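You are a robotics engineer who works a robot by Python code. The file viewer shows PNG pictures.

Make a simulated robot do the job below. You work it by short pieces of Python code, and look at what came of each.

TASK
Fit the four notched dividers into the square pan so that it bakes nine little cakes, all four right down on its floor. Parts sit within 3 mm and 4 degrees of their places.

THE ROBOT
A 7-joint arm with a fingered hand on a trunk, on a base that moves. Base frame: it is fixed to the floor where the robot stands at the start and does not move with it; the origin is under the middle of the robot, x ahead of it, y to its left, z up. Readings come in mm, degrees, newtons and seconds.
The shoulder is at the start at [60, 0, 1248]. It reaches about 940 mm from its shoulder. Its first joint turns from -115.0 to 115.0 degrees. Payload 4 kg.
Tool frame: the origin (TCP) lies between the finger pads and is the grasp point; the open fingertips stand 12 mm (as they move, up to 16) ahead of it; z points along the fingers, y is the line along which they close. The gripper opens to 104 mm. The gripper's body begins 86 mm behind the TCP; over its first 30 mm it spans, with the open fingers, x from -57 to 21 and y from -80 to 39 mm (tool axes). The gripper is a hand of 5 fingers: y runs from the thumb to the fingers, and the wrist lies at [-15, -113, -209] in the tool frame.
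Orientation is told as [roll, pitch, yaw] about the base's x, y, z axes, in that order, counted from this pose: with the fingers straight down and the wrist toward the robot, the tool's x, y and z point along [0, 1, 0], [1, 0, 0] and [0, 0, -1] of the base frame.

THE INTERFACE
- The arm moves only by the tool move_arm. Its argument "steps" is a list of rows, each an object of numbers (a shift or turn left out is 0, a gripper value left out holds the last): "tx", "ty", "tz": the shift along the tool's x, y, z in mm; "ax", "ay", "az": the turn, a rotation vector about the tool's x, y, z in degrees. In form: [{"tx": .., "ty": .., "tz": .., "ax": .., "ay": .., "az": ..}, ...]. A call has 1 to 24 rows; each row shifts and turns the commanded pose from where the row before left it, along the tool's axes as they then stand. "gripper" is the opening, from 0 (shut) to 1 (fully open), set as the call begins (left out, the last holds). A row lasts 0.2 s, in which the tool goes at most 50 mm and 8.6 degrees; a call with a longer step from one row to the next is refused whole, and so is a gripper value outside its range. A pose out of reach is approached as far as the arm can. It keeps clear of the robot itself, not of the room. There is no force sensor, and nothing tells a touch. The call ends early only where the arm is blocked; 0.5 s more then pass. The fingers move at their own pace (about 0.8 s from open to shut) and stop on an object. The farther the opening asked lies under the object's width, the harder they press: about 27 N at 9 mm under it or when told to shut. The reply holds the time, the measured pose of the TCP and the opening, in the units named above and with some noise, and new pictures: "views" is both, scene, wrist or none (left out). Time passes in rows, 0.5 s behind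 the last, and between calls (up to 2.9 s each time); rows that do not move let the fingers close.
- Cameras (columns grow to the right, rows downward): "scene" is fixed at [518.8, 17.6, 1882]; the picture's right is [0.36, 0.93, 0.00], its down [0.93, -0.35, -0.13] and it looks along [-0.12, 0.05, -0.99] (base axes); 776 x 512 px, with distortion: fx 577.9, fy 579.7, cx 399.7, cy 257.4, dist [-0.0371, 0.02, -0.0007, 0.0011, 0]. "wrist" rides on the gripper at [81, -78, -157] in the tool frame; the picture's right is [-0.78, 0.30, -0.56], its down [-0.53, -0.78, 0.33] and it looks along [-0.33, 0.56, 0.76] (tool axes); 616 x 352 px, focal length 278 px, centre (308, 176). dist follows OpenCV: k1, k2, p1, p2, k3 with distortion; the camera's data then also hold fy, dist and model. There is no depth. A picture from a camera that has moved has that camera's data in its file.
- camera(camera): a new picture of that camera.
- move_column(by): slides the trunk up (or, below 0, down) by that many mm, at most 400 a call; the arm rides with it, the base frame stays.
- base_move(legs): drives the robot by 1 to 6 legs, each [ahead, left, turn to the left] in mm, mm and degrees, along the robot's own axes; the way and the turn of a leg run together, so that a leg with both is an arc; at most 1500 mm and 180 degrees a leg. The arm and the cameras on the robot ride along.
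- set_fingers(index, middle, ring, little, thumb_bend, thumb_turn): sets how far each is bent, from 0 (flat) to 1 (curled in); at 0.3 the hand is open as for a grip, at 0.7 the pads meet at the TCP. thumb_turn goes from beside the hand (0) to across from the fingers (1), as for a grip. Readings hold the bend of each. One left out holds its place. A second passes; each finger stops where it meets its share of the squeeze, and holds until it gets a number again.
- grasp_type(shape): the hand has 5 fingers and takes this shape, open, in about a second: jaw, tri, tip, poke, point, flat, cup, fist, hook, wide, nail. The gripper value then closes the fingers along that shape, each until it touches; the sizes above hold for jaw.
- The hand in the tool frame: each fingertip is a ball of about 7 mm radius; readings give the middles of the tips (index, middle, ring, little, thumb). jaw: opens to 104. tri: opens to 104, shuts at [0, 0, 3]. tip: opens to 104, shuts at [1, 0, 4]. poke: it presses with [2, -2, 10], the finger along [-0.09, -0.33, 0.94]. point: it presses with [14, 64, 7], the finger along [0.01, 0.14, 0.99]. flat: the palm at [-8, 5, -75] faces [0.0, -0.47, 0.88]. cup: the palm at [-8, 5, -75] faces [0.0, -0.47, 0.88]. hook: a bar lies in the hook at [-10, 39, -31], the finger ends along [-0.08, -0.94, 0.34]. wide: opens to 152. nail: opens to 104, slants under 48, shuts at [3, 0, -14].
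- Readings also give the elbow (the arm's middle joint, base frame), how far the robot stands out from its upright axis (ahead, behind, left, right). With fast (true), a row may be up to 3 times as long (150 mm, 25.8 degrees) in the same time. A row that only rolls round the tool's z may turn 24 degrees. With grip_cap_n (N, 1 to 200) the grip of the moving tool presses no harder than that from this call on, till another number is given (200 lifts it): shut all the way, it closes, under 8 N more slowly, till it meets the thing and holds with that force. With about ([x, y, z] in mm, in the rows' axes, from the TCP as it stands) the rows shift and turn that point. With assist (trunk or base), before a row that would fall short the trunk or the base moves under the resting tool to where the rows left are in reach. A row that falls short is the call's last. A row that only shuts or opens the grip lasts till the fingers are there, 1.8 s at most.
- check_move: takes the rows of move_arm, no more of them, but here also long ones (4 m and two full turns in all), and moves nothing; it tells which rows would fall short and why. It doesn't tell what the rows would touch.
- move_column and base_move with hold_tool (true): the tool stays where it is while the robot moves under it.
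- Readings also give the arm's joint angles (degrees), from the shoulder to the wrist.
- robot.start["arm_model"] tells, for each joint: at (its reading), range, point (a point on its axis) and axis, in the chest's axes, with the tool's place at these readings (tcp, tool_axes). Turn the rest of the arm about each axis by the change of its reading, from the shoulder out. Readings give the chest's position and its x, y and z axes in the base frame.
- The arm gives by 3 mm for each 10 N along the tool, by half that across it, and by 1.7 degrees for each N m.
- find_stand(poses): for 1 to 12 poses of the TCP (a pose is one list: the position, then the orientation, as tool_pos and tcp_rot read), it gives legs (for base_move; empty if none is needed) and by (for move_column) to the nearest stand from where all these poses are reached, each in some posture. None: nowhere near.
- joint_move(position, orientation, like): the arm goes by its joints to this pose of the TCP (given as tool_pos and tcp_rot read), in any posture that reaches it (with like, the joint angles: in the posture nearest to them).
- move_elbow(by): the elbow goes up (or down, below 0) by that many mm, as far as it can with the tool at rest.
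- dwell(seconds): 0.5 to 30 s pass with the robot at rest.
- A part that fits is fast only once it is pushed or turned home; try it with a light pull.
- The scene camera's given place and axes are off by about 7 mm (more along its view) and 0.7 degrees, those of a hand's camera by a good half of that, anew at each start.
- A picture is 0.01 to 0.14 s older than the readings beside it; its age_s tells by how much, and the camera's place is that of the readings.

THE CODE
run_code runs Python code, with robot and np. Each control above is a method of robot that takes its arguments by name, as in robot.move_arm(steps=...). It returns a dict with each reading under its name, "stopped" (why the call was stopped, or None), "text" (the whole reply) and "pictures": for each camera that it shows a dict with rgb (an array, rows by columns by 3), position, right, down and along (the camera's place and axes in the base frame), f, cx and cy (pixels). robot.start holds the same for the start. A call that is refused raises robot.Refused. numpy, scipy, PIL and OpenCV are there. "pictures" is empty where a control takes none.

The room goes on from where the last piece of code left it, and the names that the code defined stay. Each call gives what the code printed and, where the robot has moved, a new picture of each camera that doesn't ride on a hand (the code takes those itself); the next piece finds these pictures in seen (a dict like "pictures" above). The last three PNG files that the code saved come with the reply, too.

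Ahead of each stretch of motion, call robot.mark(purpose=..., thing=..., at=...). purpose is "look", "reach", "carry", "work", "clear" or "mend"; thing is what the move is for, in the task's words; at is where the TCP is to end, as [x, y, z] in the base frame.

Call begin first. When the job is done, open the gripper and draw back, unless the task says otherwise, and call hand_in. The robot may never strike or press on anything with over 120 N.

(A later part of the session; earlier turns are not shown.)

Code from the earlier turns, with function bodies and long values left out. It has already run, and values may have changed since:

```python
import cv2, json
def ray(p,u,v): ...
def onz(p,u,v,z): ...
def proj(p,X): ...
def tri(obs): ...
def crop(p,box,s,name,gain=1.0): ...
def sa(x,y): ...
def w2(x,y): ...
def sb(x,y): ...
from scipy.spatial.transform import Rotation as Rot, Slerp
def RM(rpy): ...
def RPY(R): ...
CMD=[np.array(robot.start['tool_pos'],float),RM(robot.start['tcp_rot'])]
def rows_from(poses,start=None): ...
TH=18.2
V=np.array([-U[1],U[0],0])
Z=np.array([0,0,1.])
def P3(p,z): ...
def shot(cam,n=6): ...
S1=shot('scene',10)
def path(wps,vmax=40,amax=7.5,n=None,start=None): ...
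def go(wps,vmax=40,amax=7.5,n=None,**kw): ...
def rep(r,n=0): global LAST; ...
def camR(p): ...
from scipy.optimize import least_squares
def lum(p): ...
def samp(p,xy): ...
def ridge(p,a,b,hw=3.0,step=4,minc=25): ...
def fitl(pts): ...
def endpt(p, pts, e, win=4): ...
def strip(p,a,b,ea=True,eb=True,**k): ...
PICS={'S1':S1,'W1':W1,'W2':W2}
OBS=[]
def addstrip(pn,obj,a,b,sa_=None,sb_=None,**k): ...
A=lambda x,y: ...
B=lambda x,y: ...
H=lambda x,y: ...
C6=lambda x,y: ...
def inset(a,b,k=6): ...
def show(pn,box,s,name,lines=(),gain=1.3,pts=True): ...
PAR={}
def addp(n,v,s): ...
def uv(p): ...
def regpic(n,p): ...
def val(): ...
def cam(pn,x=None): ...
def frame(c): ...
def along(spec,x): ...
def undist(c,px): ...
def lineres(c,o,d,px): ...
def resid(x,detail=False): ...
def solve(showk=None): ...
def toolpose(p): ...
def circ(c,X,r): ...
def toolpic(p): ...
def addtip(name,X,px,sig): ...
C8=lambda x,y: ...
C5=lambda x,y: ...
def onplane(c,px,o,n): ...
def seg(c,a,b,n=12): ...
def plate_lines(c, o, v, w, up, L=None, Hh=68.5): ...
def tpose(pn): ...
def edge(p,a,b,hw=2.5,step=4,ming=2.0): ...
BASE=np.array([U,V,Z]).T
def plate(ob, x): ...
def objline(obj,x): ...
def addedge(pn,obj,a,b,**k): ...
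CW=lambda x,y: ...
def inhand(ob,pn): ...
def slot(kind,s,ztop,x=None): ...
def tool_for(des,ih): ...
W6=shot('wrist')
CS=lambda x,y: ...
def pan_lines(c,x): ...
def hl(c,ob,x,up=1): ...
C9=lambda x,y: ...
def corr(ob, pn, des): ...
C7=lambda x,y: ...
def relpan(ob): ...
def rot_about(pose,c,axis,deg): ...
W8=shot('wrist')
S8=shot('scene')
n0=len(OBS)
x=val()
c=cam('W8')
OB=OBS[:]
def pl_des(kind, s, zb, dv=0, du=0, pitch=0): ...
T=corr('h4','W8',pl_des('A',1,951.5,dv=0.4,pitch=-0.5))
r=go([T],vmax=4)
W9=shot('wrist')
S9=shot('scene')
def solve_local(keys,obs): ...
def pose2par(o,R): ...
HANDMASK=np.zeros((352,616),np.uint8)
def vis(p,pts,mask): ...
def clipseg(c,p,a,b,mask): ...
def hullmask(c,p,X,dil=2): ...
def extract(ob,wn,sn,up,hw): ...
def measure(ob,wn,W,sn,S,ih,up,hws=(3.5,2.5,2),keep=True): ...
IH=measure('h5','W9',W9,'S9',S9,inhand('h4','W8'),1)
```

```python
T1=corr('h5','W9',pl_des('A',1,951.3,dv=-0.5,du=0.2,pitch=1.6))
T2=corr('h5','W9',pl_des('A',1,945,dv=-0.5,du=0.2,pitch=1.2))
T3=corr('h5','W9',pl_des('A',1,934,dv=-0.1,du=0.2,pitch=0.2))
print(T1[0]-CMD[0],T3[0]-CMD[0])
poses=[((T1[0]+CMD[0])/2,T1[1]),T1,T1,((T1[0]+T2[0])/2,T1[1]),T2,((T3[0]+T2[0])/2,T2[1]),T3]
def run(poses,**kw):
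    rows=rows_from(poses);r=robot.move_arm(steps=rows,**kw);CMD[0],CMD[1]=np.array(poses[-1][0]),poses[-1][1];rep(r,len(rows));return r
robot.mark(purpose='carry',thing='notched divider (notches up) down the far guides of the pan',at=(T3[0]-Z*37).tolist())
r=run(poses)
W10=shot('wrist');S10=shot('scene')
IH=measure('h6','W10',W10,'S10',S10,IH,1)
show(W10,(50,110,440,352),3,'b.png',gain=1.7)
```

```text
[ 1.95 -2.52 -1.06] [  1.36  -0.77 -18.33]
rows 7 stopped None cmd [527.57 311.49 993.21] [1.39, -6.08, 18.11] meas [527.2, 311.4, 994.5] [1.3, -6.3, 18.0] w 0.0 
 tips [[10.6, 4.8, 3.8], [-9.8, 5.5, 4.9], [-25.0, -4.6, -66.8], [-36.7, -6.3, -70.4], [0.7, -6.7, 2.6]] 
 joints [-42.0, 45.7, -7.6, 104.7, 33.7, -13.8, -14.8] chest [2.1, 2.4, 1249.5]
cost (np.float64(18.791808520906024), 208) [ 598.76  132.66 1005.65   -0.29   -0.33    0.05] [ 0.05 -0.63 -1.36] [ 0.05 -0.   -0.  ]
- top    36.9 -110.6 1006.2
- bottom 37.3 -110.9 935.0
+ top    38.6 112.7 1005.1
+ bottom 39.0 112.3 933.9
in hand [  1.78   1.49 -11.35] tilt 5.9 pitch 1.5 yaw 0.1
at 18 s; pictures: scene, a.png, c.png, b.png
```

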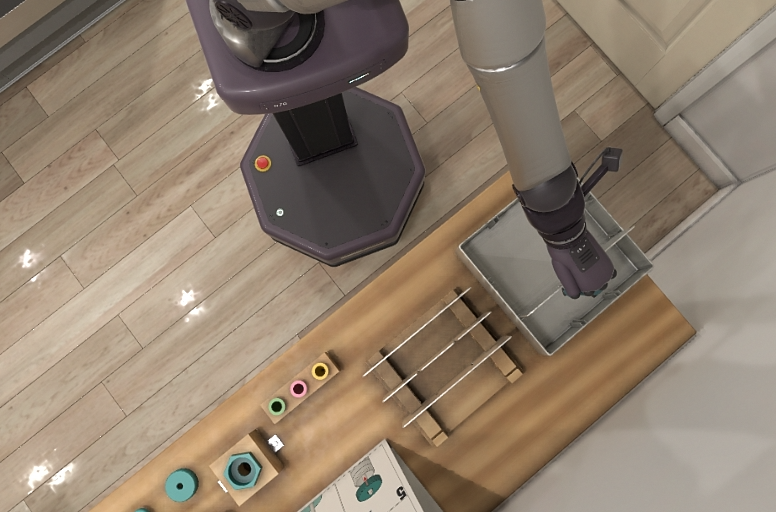

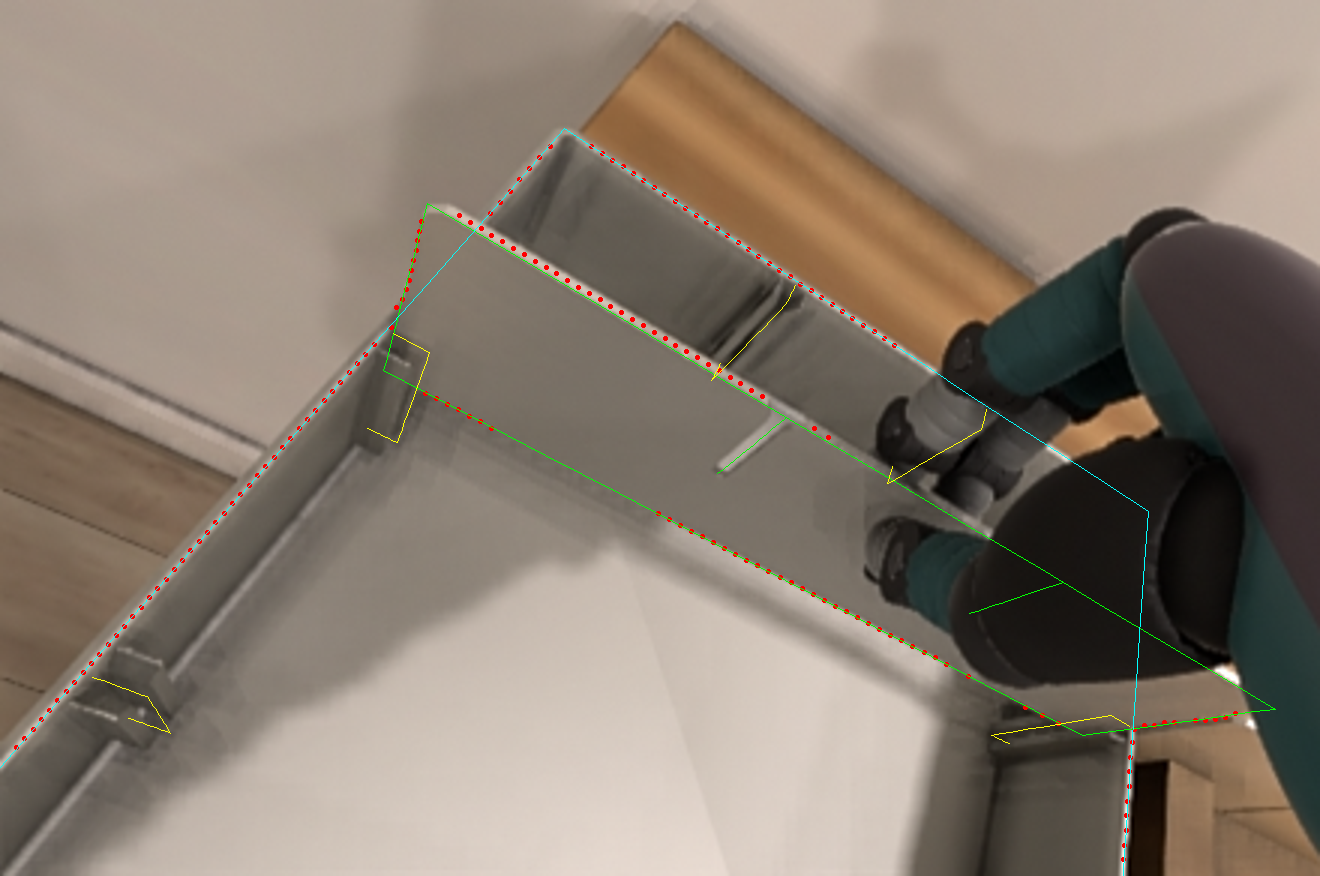

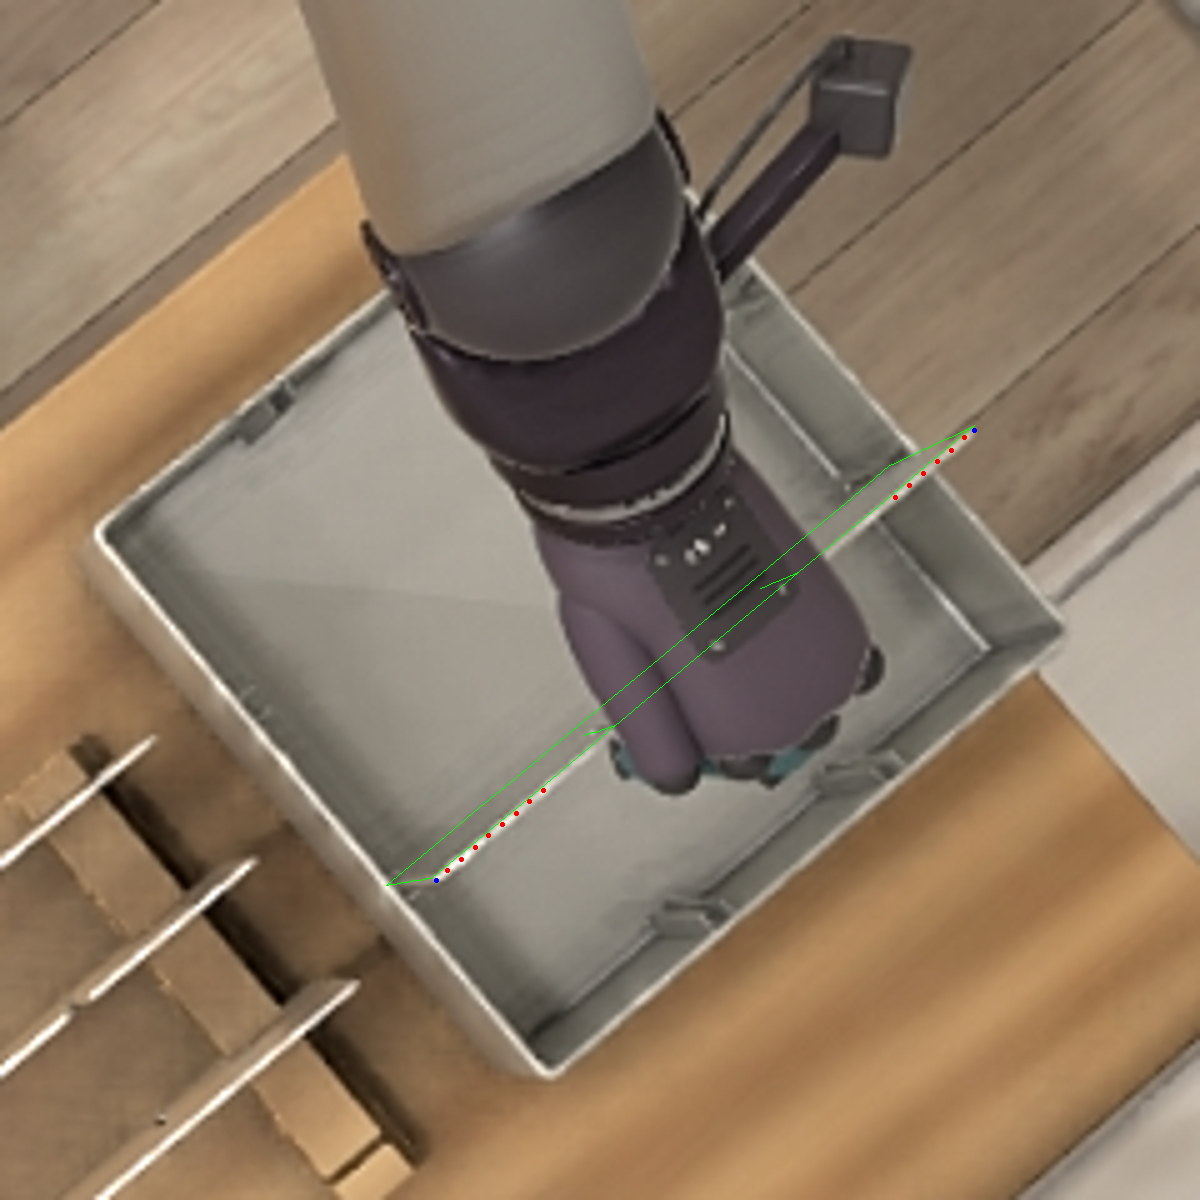

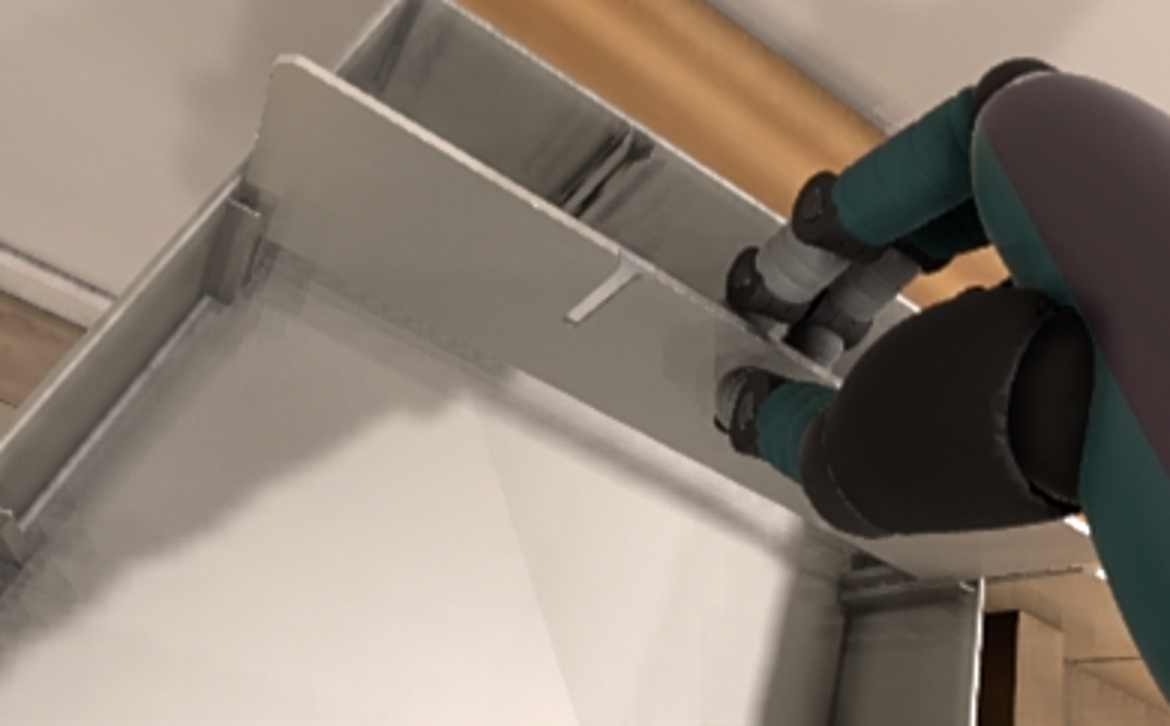

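```python
x=val();po,pu,pv=frame(x['pan'])
pts=ridge(S1,B(575,170),B(985,645),minc=15)
print('floor line z',np.mean([onplane(cam('S1'),q,po+pv*112.6,pv)[2] for q in pts]))
pts=ridge(W6,CW(325,508),CW(60,835),minc=5)
print(np.mean([onplane(cam('W6'),q,po+pv*112.6,pv)[2] for q in pts]))
T=corr('h6','W10',pl_des('A',1,896.5,dv=0.2,du=0.2));print(T[0]-CMD[0])
r=go([T],vmax=9)
W11=shot('wrist');S11=shot('scene')
IH=measure('h7','W11',W11,'S11',S11,IH,1)
```

```text
floor line z 891.903529162707
884.5203915539529
[  0.33  -0.72 -37.97]
rows 6 stopped None cmd [527.89 310.77 955.24] [1.68, -5.75, 18.54] meas [527.4, 310.0, 955.9] [1.5, -5.7, 18.5] w 0.0 
 tips [[9.1, 4.4, 3.7], [-9.8, 5.5, 4.9], [-25.0, -4.6, -66.8], [-36.7, -6.3, -70.4], [0.7, -6.7, 2.6]] 
 joints [-38.1, 51.1, -3.2, 103.1, 29.8, -18.0, -12.9] chest [2.2, 2.4, 1249.5]
cost (np.float64(6.779884684477431), 203) [598.78 130.28 967.87   0.55   0.02   0.68] [ 0.73 -0.46 -1.31] [0.04 0.06 0.  ]
- top    38.1 -113.0 966.8
- bottom 38.1 -112.3 895.6
+ top    37.4 110.3 968.9
+ bottom 37.4 111.0 897.8
in hand [  1.09   1.33 -11.69] tilt 5.9 pitch 0.8 yaw 0.4
at 20 s; pictures: scene, a.png, c.png
```

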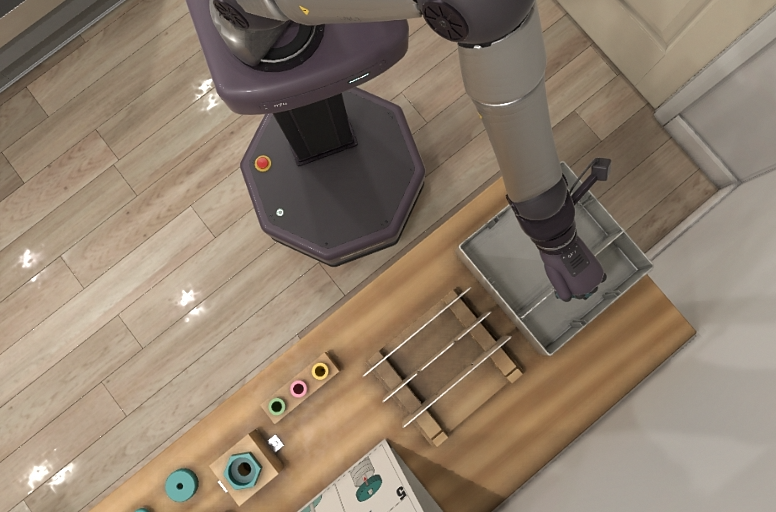

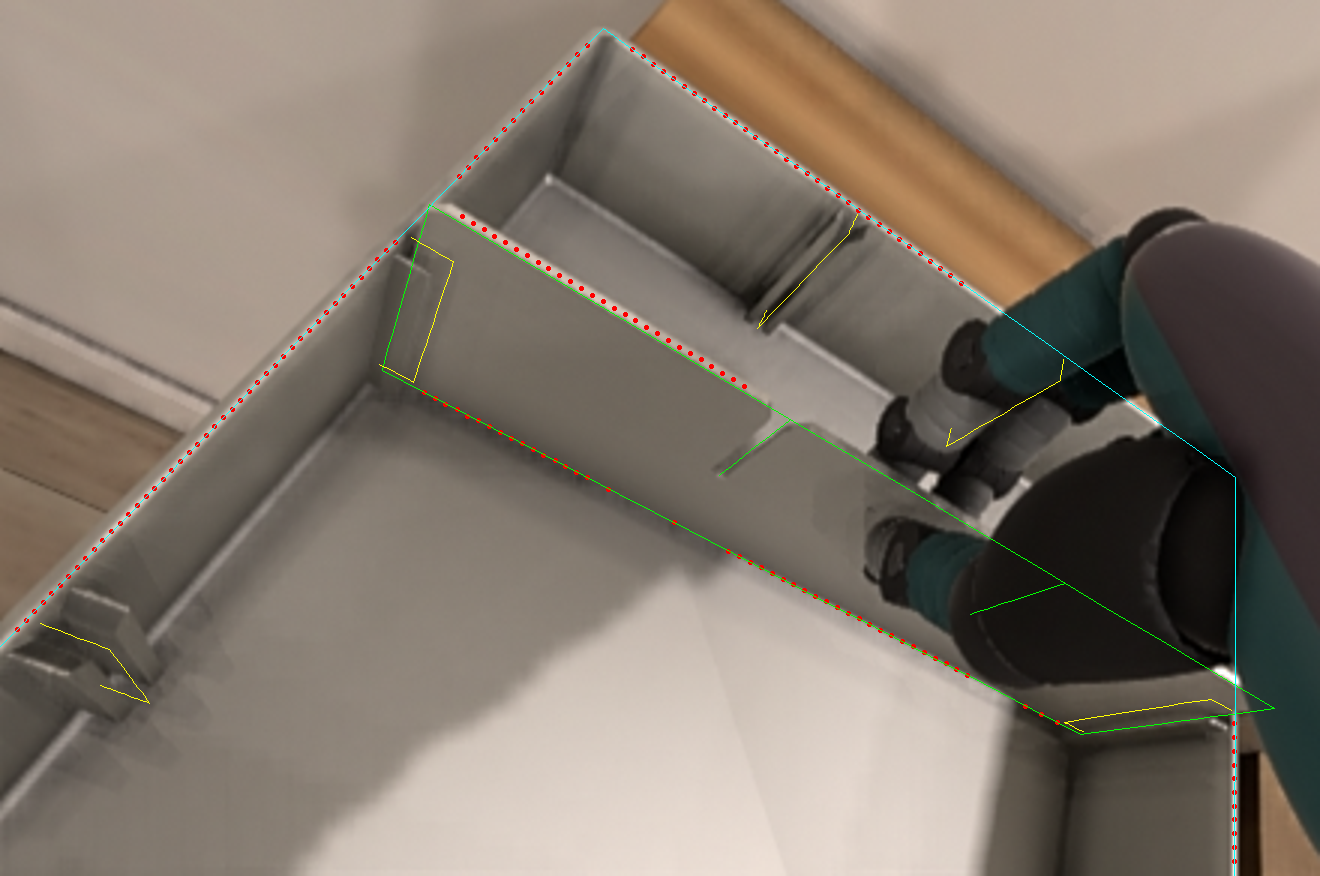

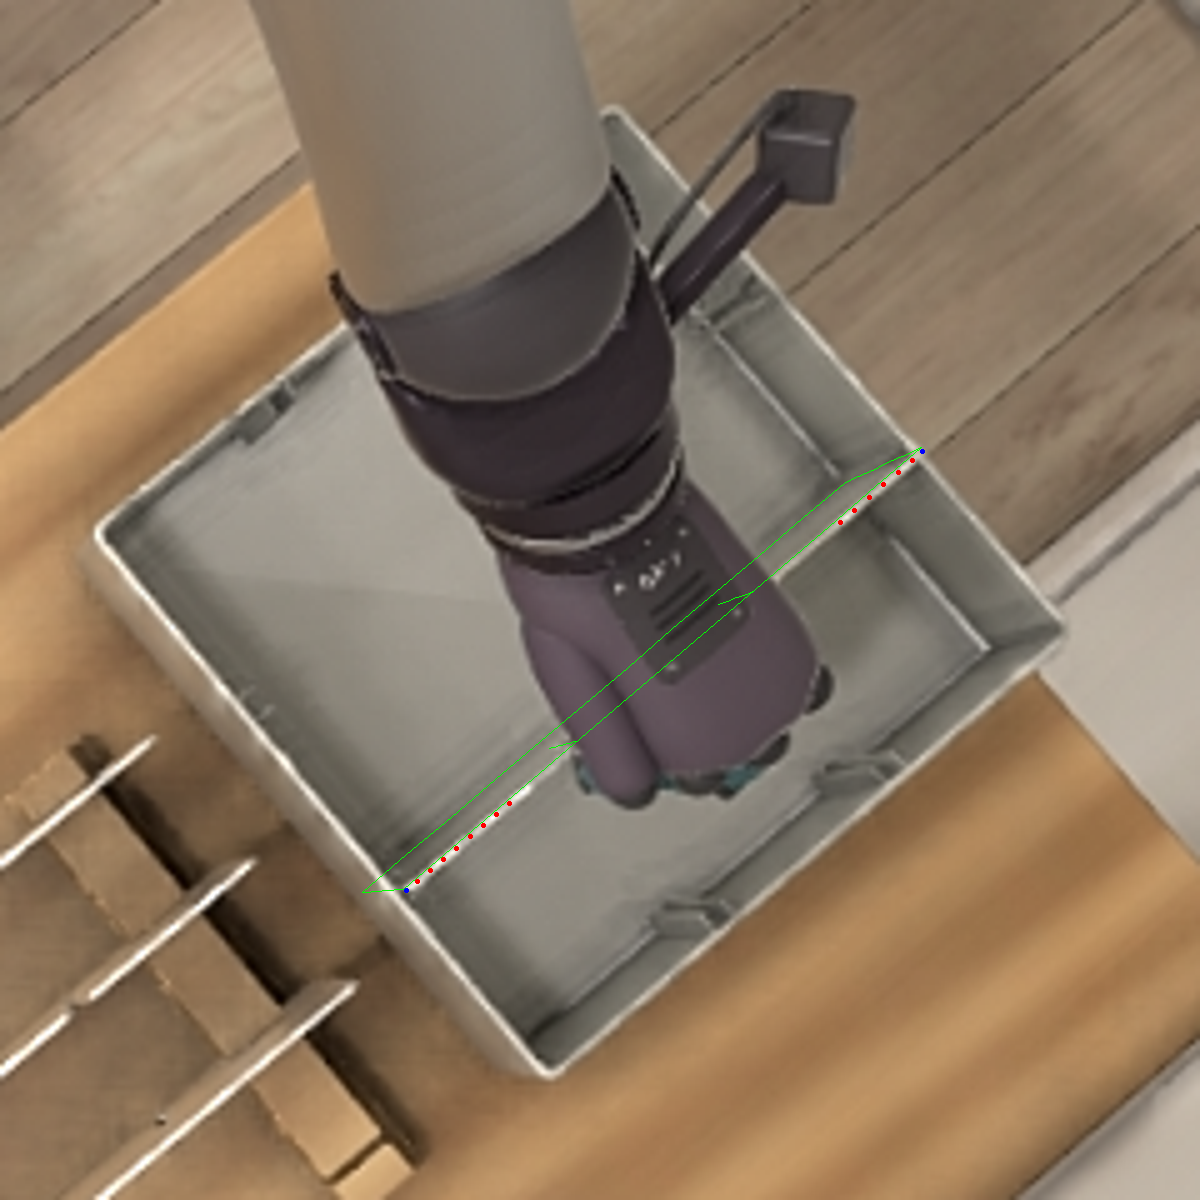

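```python
T=(CMD[0]-Z*1.5,CMD[1]);r=run([T])
robot.mark(purpose='clear',thing='first notched divider',at=(CMD[0]+Z*50).tolist())
r=run([(CMD[0].copy(),CMD[1])],gripper=0.2)
W12=shot('wrist');S12=shot('scene')
show(W12,(0,60,440,352),3,'a.png',gain=1.7)
```

```text
rows 1 stopped None cmd [527.89 310.77 953.74] [1.68, -5.75, 18.54] meas [527.0, 310.8, 954.7] [1.5, -5.7, 18.5] w 0.0 
 tips [[7.6, 5.6, 4.3], [-9.8, 5.5, 4.9], [-25.0, -4.6, -66.8], [-36.7, -6.3, -70.4], [0.7, -6.7, 2.6]] 
 joints [-38.1, 51.4, -3.1, 103.0, 29.8, -18.1, -12.8] chest [2.2, 2.4, 1249.5]
rows 1 stopped None cmd [527.89 310.77 953.74] [1.68, -5.75, 18.54] meas [526.9, 310.8, 954.9] [1.5, -5.7, 18.5] w 21.3 
 tips [[8.0, 17.8, 4.3], [-8.3, 17.1, 3.9], [-25.1, -5.6, -55.6], [-36.0, -8.5, -61.9], [0.1, -18.2, 3.4]] 
 joints [-38.1, 51.4, -3.1, 103.0, 29.8, -18.1, -12.8] chest [2.1, 2.4, 1249.5]
at 23 s; pictures: scene, a.png
```

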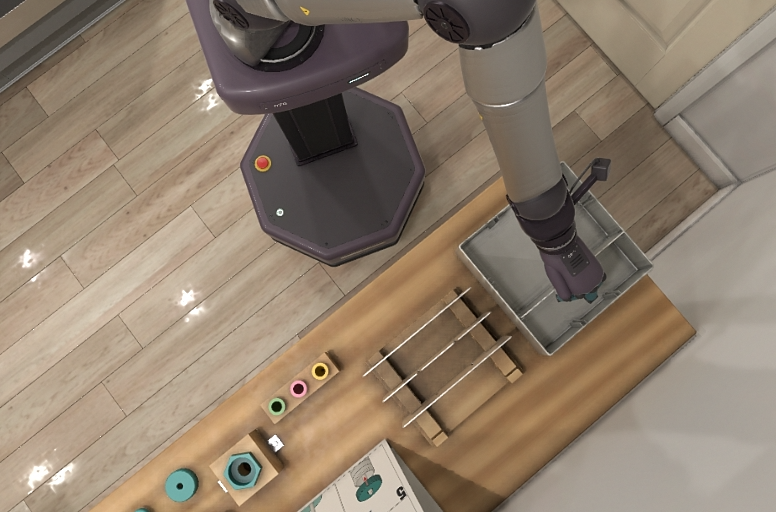

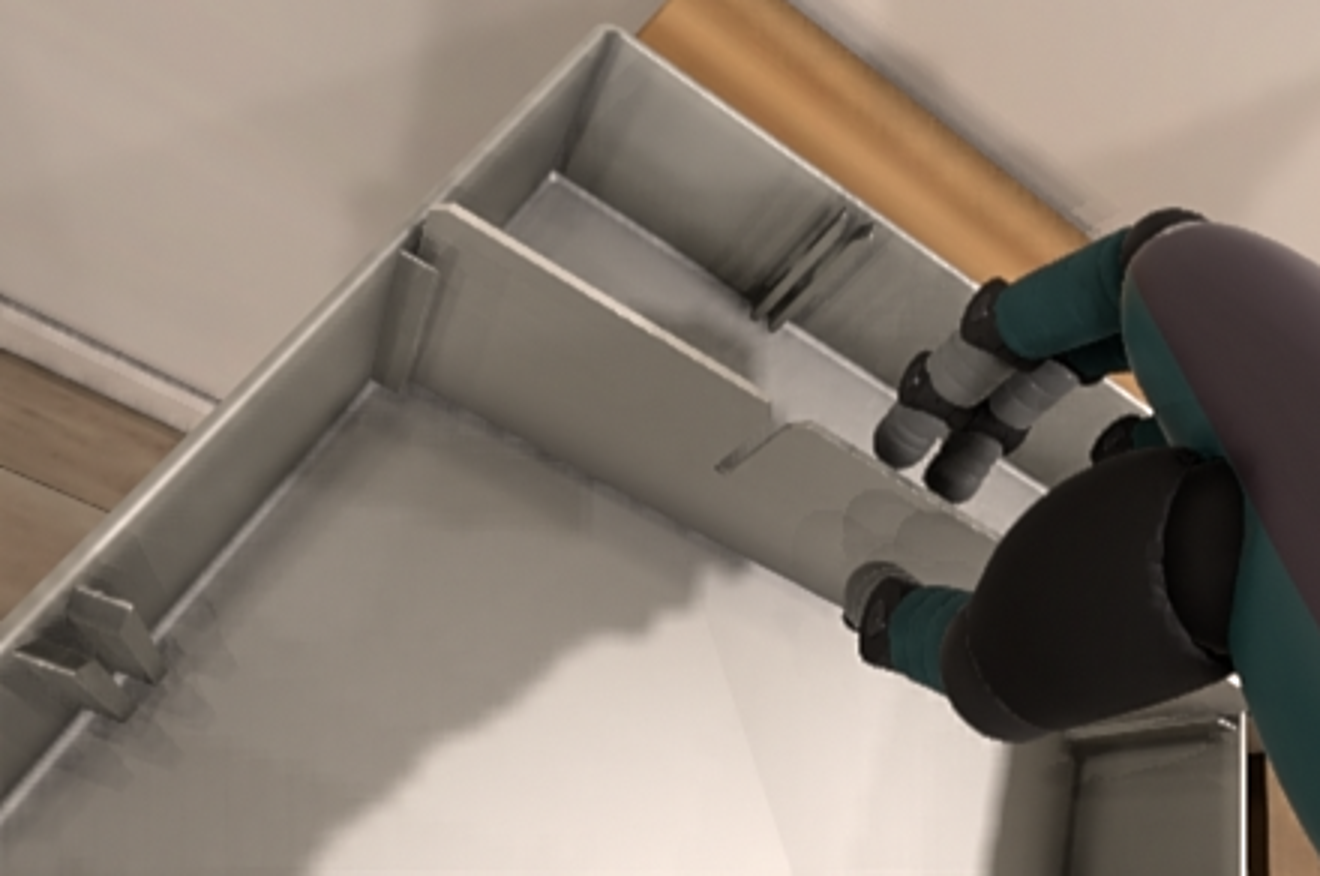

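```python
x=val();o,u,v=frame(x['d2']);G2=o+Z*(x['ztop'][0]-13.5);RA=RM([0,0,TH+x['d2'][2]]);print(G2,x['d2'])
robot.mark(purpose='reach',thing='second notched divider (notches up)',at=G2.tolist())
p0=CMD[0].copy()
r=go([(p0+Z*38,CMD[1]),(P3(p0*.8+G2*.2,1015),RA),(P3(p0*.2+G2*.8,1015),RA),(G2+Z*38,RA),(G2,RA)],vmax=28)
W13=shot('wrist');S13=shot('scene')
c=cam(W13);ls=[]
for ob,up in(('d2',1),('d1',0),('d3',0)): ls+=hl(c,ob,x,up)
show(W13,(0,60,440,352),3,'a.png',ls,gain=1.7)
tp,R=toolpose(W13);print(R.T@(o+Z*x['ztop'][0]-tp))
crop(S13,(440,140,680,380),5,'c.png',1.2)
```

```text
[573.03  58.89 955.76] [ 562.75 -123.03    0.42]
rows 15 stopped None cmd [573.03  58.89 955.76] [0.0, 0.0, 18.62] meas [572.4, 58.1, 956.4] [-0.1, 0.3, 18.7] w 21.3 
 tips [[8.0, 17.8, 4.3], [-8.3, 17.1, 3.9], [-24.2, -6.8, -55.4], [-37.2, -8.3, -61.8], [0.1, -18.2, 3.4]] 
 joints [15.5, 50.1, 20.4, 107.0, 3.6, -9.4, -29.3] chest [2.0, 0.7, 1249.7]
[  0.33  -0.15 -13.42]
at 26 s; pictures: scene, a.png, c.png
```

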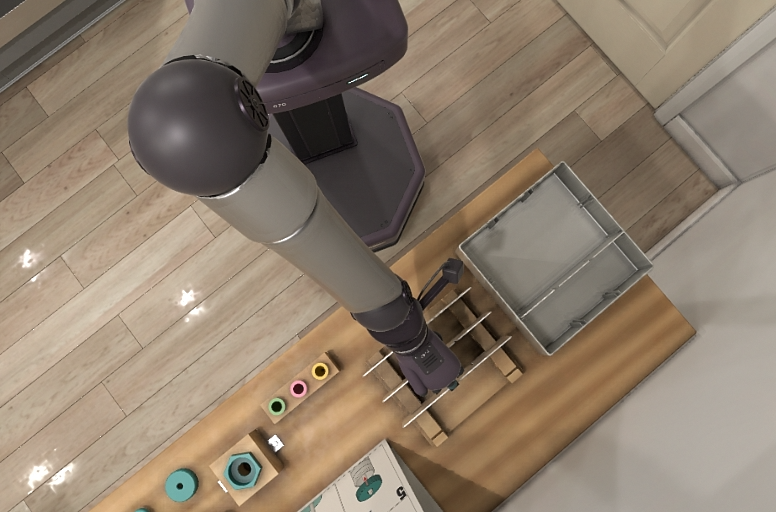

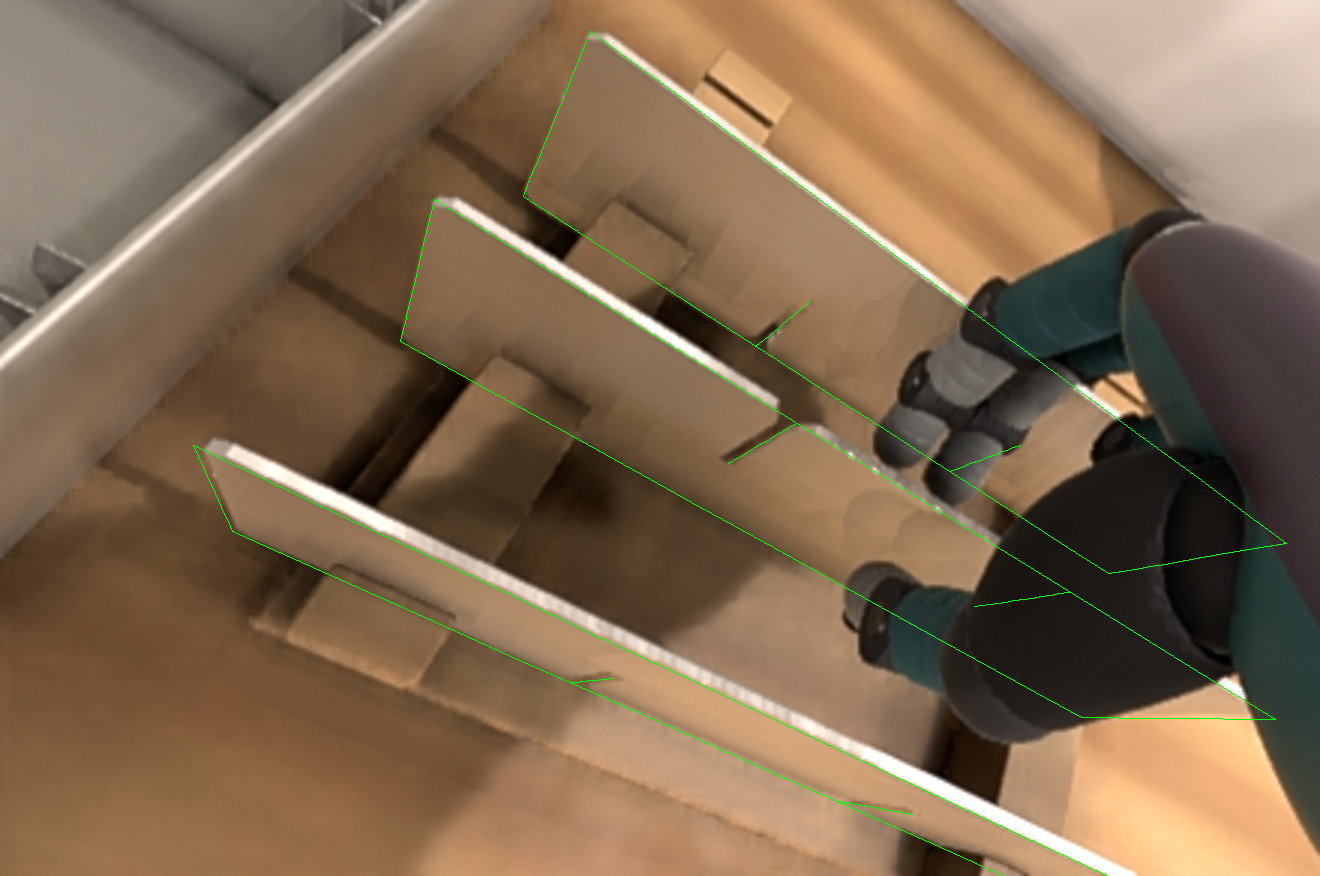

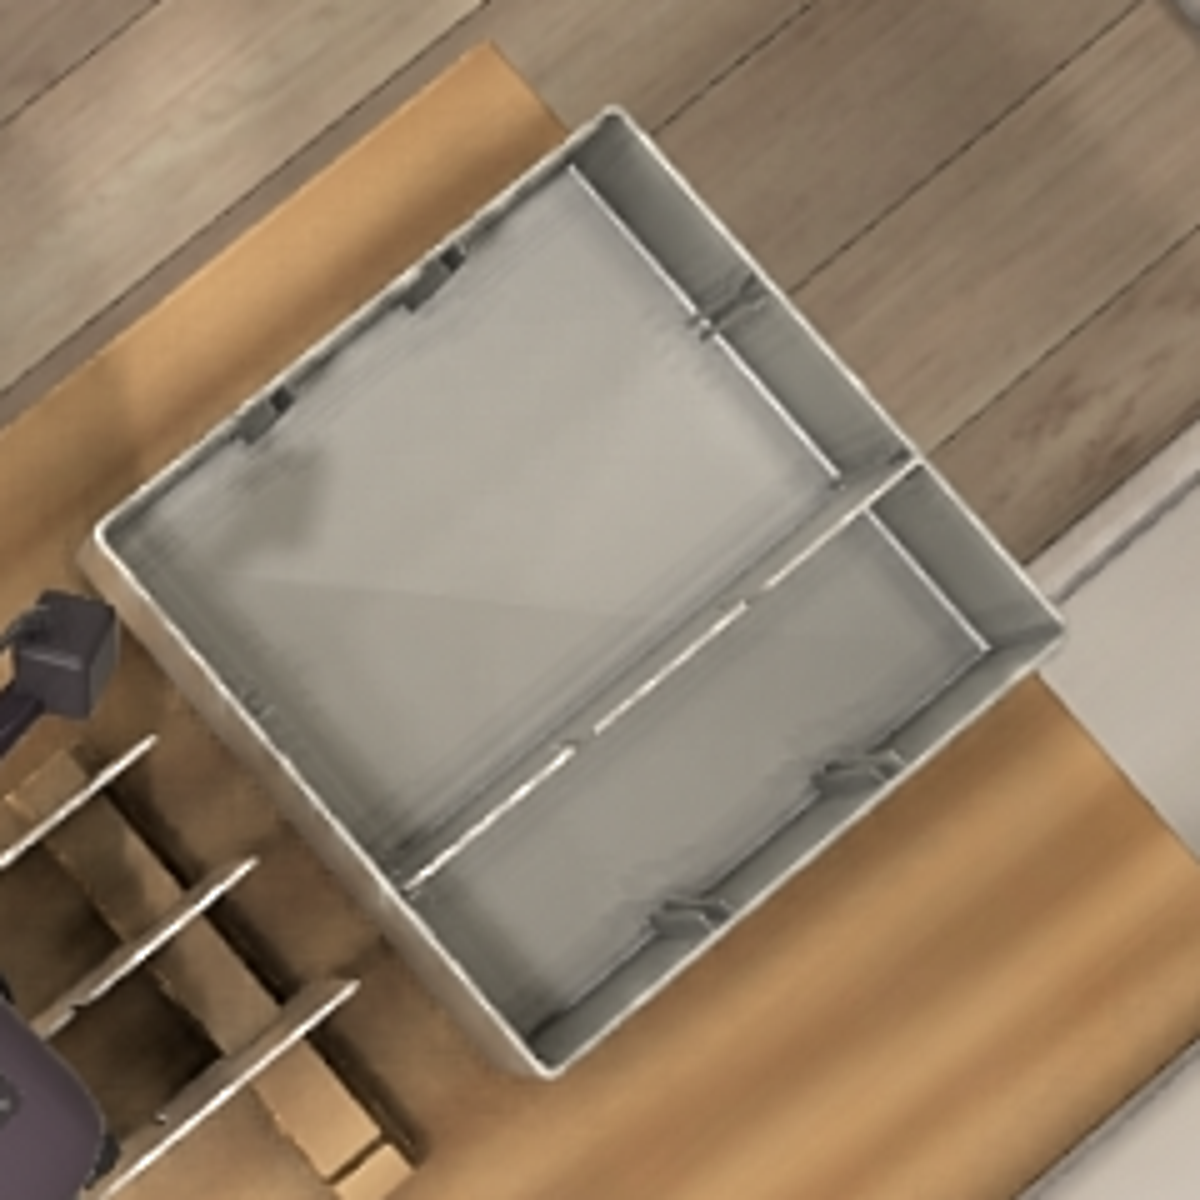

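```python
r=run([(CMD[0].copy(),CMD[1])],gripper=0.0,grip_cap_n=11)
def ih_guess(p,tilt,pitch=0,yaw=0):
    R=np.array([[0,1,0],[1,0,0],[0,0,-1.]])  # columns: normal, along, up in tool axes
    R=R@Rot.from_euler('yxz',[tilt,-pitch,yaw],degrees=True).as_matrix();return np.array(p,float),R
IH=ih_guess([0.5,0.5,-13.2],2.5);print(IH)
T=tool_for(pl_des('A',-1,963),IH)
robot.mark(purpose='carry',thing='second notched divider (notches up) to the near guides of the pan',at=(T[0]-Z*68).tolist())
p0=CMD[0].copy()
r=go([(p0+Z*35,CMD[1]),(p0+Z*72+V*4,CMD[1]),(P3(p0*.75+T[0]*.25,1046),T[1]),(P3(p0*.12+T[0]*.88,1040),T[1]),T],vmax=24)
W14=shot('wrist');S14=shot('scene')
IH=measure('h8','W14',W14,'S14',S14,IH,1,hws=(5,3.5,2.5,2))
```

```text
rows 1 stopped None cmd [573.03  58.89 955.76] [0.0, 0.0, 18.62] meas [572.4, 58.2, 956.1] [-0.1, 0.3, 18.7] w 0.0 
 tips [[9.4, 5.1, 3.1], [-9.4, 5.4, 4.3], [-24.7, -6.3, -59.1], [-36.0, -7.4, -65.1], [0.2, -7.3, 1.6]] 
 joints [15.5, 50.1, 20.4, 107.0, 3.6, -9.5, -29.3] chest [2.1, 0.7, 1249.7]
(array([  0.5,   0.5, -13.2]), array([[ 0.  ,  1.  ,  0.  ],
       [ 1.  ,  0.  ,  0.04],
       [ 0.04,  0.  , -1.  ]]))
rows 17 stopped None cmd [ 456.47  287.39 1020.97] [0.0, -2.5, 18.71] meas [456.1, 288.7, 1021.1] [0.0, -2.5, 18.5] w 0.0 
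 tips [[7.3, 4.0, 3.8], [-9.1, 3.6, 3.9], [-24.1, -3.7, -65.7], [-37.6, -5.7, -71.2], [0.1, -8.0, 3.0]] 
 joints [-47.5, 35.5, -9.5, 116.7, 45.8, -12.6, -25.0] chest [1.1, 2.1, 1248.1]
cost (np.float64(12.641974782901952), 268) [ 523.67  130.39 1034.02    0.1     1.45   -3.02] [ 0.2   0.32 -0.57] [ 0.01  0.15 -0.02]
- top    -44.2 -112.0 1033.8
- bottom -46.0 -111.7 962.7
+ top    -30.5 110.9 1034.2
+ bottom -32.3 111.1 963.1
in hand [  0.06   0.36 -12.92] tilt 4.1 pitch -0.2 yaw -3.3
at 32 s; pictures: scene, a.png, c.png
```

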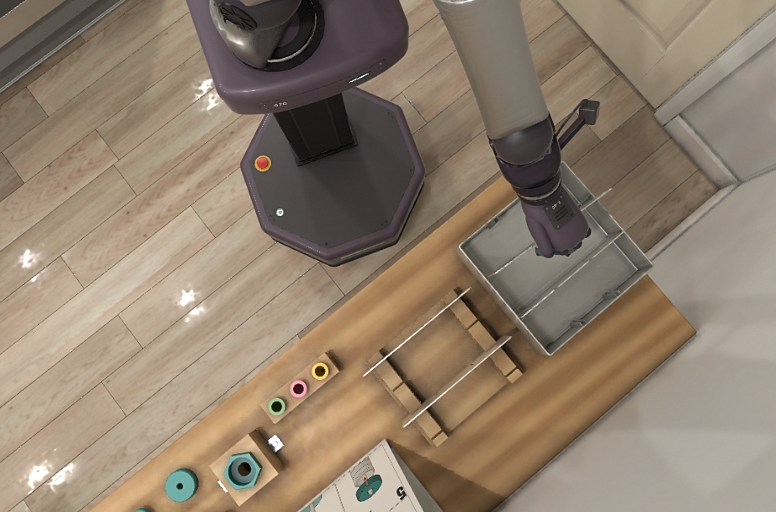

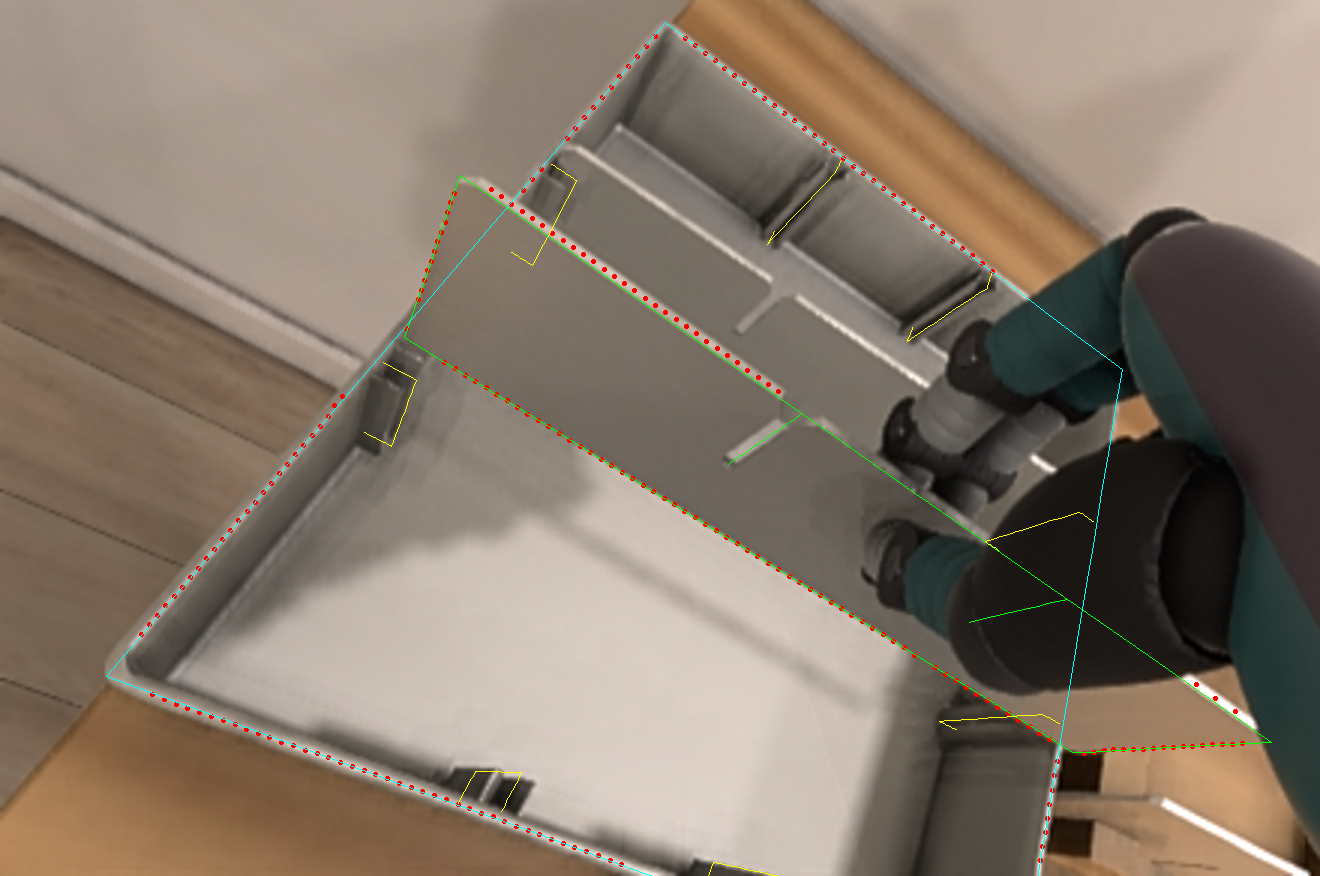

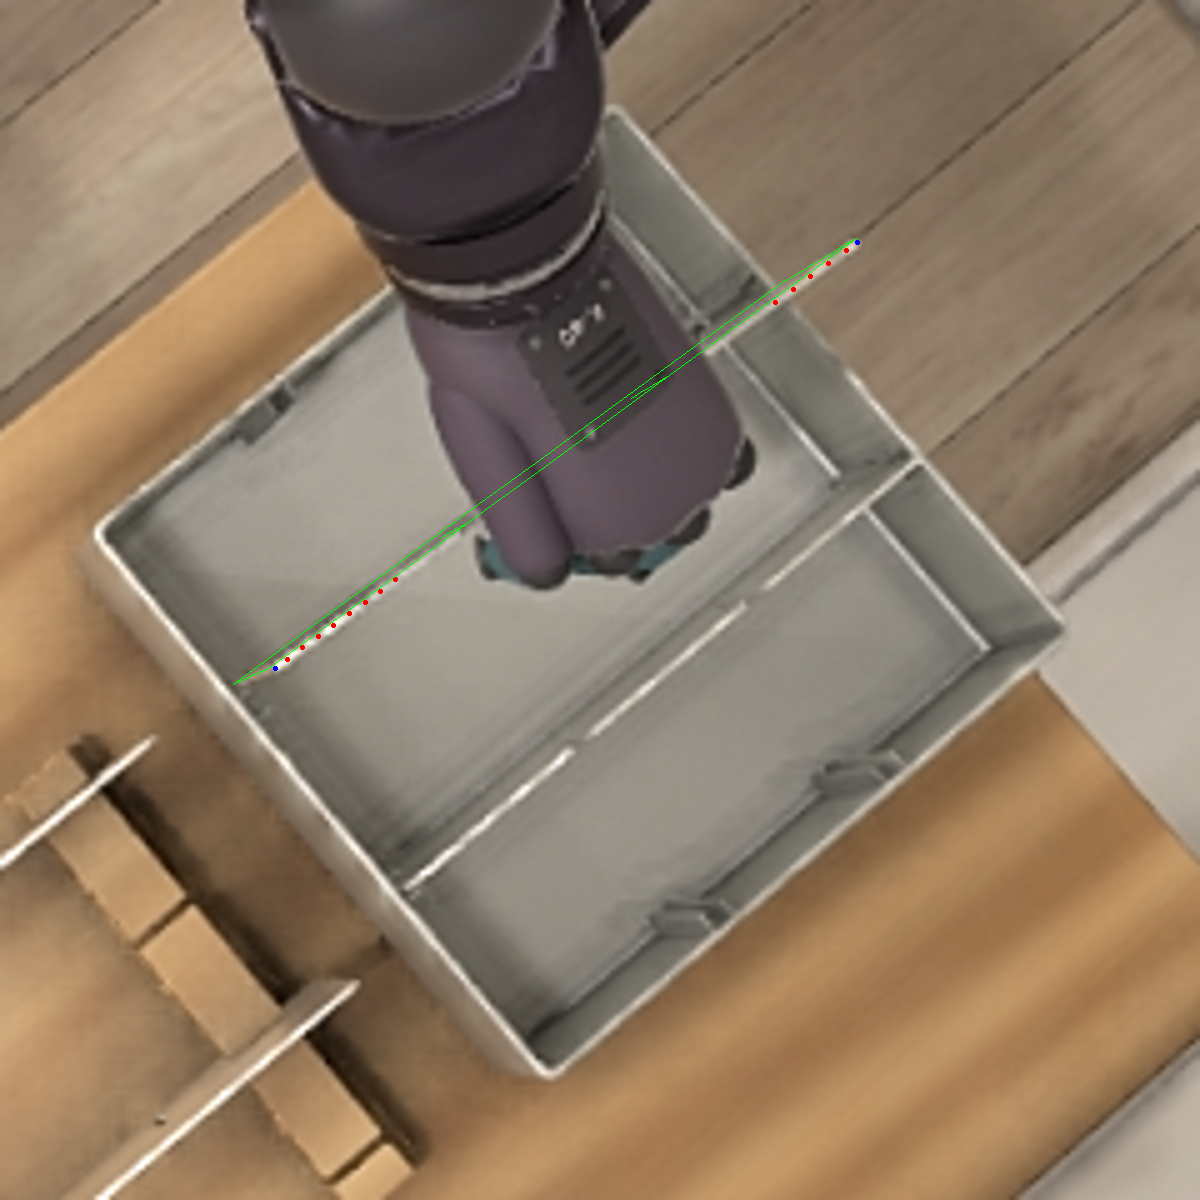

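```python
import time;t0=time.time()
solve(['sc_t','sc_r','wr_t','wr_r','ztop','pan','zrim','Wr','Lf','Hh','no','h8']);print(time.time()-t0);relpan('h8')
T=corr('h8','W14',pl_des('A',-1,val()['zrim'][0]+3.5,dv=0.0,du=0.1,pitch=0.5));print(T[0]-CMD[0],RPY(T[1]))
r=go([T],vmax=4,amax=1.5)
W15=shot('wrist');S15=shot('scene')
IH=measure('h9','W15',W15,'S15',S15,inhand('h8','W14'),1)
```

```text
sc_t [ 2.21 -3.77 -7.57] +- [2.   2.19 2.77]
sc_r [-0.24 -0.3  -0.29] +- [0.13 0.12 0.07]
wr_t [ 1.05 -2.75  2.41] +- [0.49 0.51 1.04]
wr_r [ 0.23  0.07 -0.18] +- [0.06 0.07 0.06]
ztop [968.51] +- [0.97]
no [37.7] +- [0.1]
pan [561.27 131.09   0.47] +- [0.64 0.59 0.07]
zrim [952.85] +- [0.92]
Wr [227.84] +- [0.26]
Hh [71.22] +- [0.36]
Lf [223.29] +- [0.42]
h8 [ 523.94  130.25 1033.19    0.09    1.49   -3.05] +- [0.64 0.61 0.92 0.15 0.14 0.09]
cost 172.9832652909352 2491
35.42473888397217
- top    -44.2 -112.0 1033.0
- bottom -46.0 -111.7 961.8
+ top    -30.5 110.9 1033.4
+ bottom -32.3 111.1 962.2
[ 0.05 -0.03 -5.63] [ 0.32 -4.02 22.2 ]
rows 3 stopped None cmd [ 456.52  287.37 1015.34] [0.32, -4.02, 22.2] meas [455.1, 287.4, 1016.5] [0.5, -4.0, 22.4] w 0.0 
 tips [[7.3, 4.0, 3.8], [-9.1, 3.6, 3.9], [-24.1, -3.7, -65.7], [-37.6, -5.7, -71.2], [0.1, -8.0, 3.0]] 
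 joints [-38.9, 35.9, -0.8, 118.0, 35.4, -17.0, -21.6] chest [1.2, 1.8, 1248.1]
cost (np.float64(9.465219796809478), 264) [ 523.02  130.07 1028.02    0.65    0.07    0.79] [ 0.37 -0.1   0.33] [0.04 0.17 0.  ]
- top    -37.6 -112.3 1026.7
- bottom -37.7 -111.5 955.5
+ top    -38.9 110.9 1029.3
+ bottom -39.0 111.7 958.1
in hand [ -0.06   0.55 -12.53] tilt 4.2 pitch -0.1 yaw -3.4
at 33 s; pictures: scene, a.png, c.png
```

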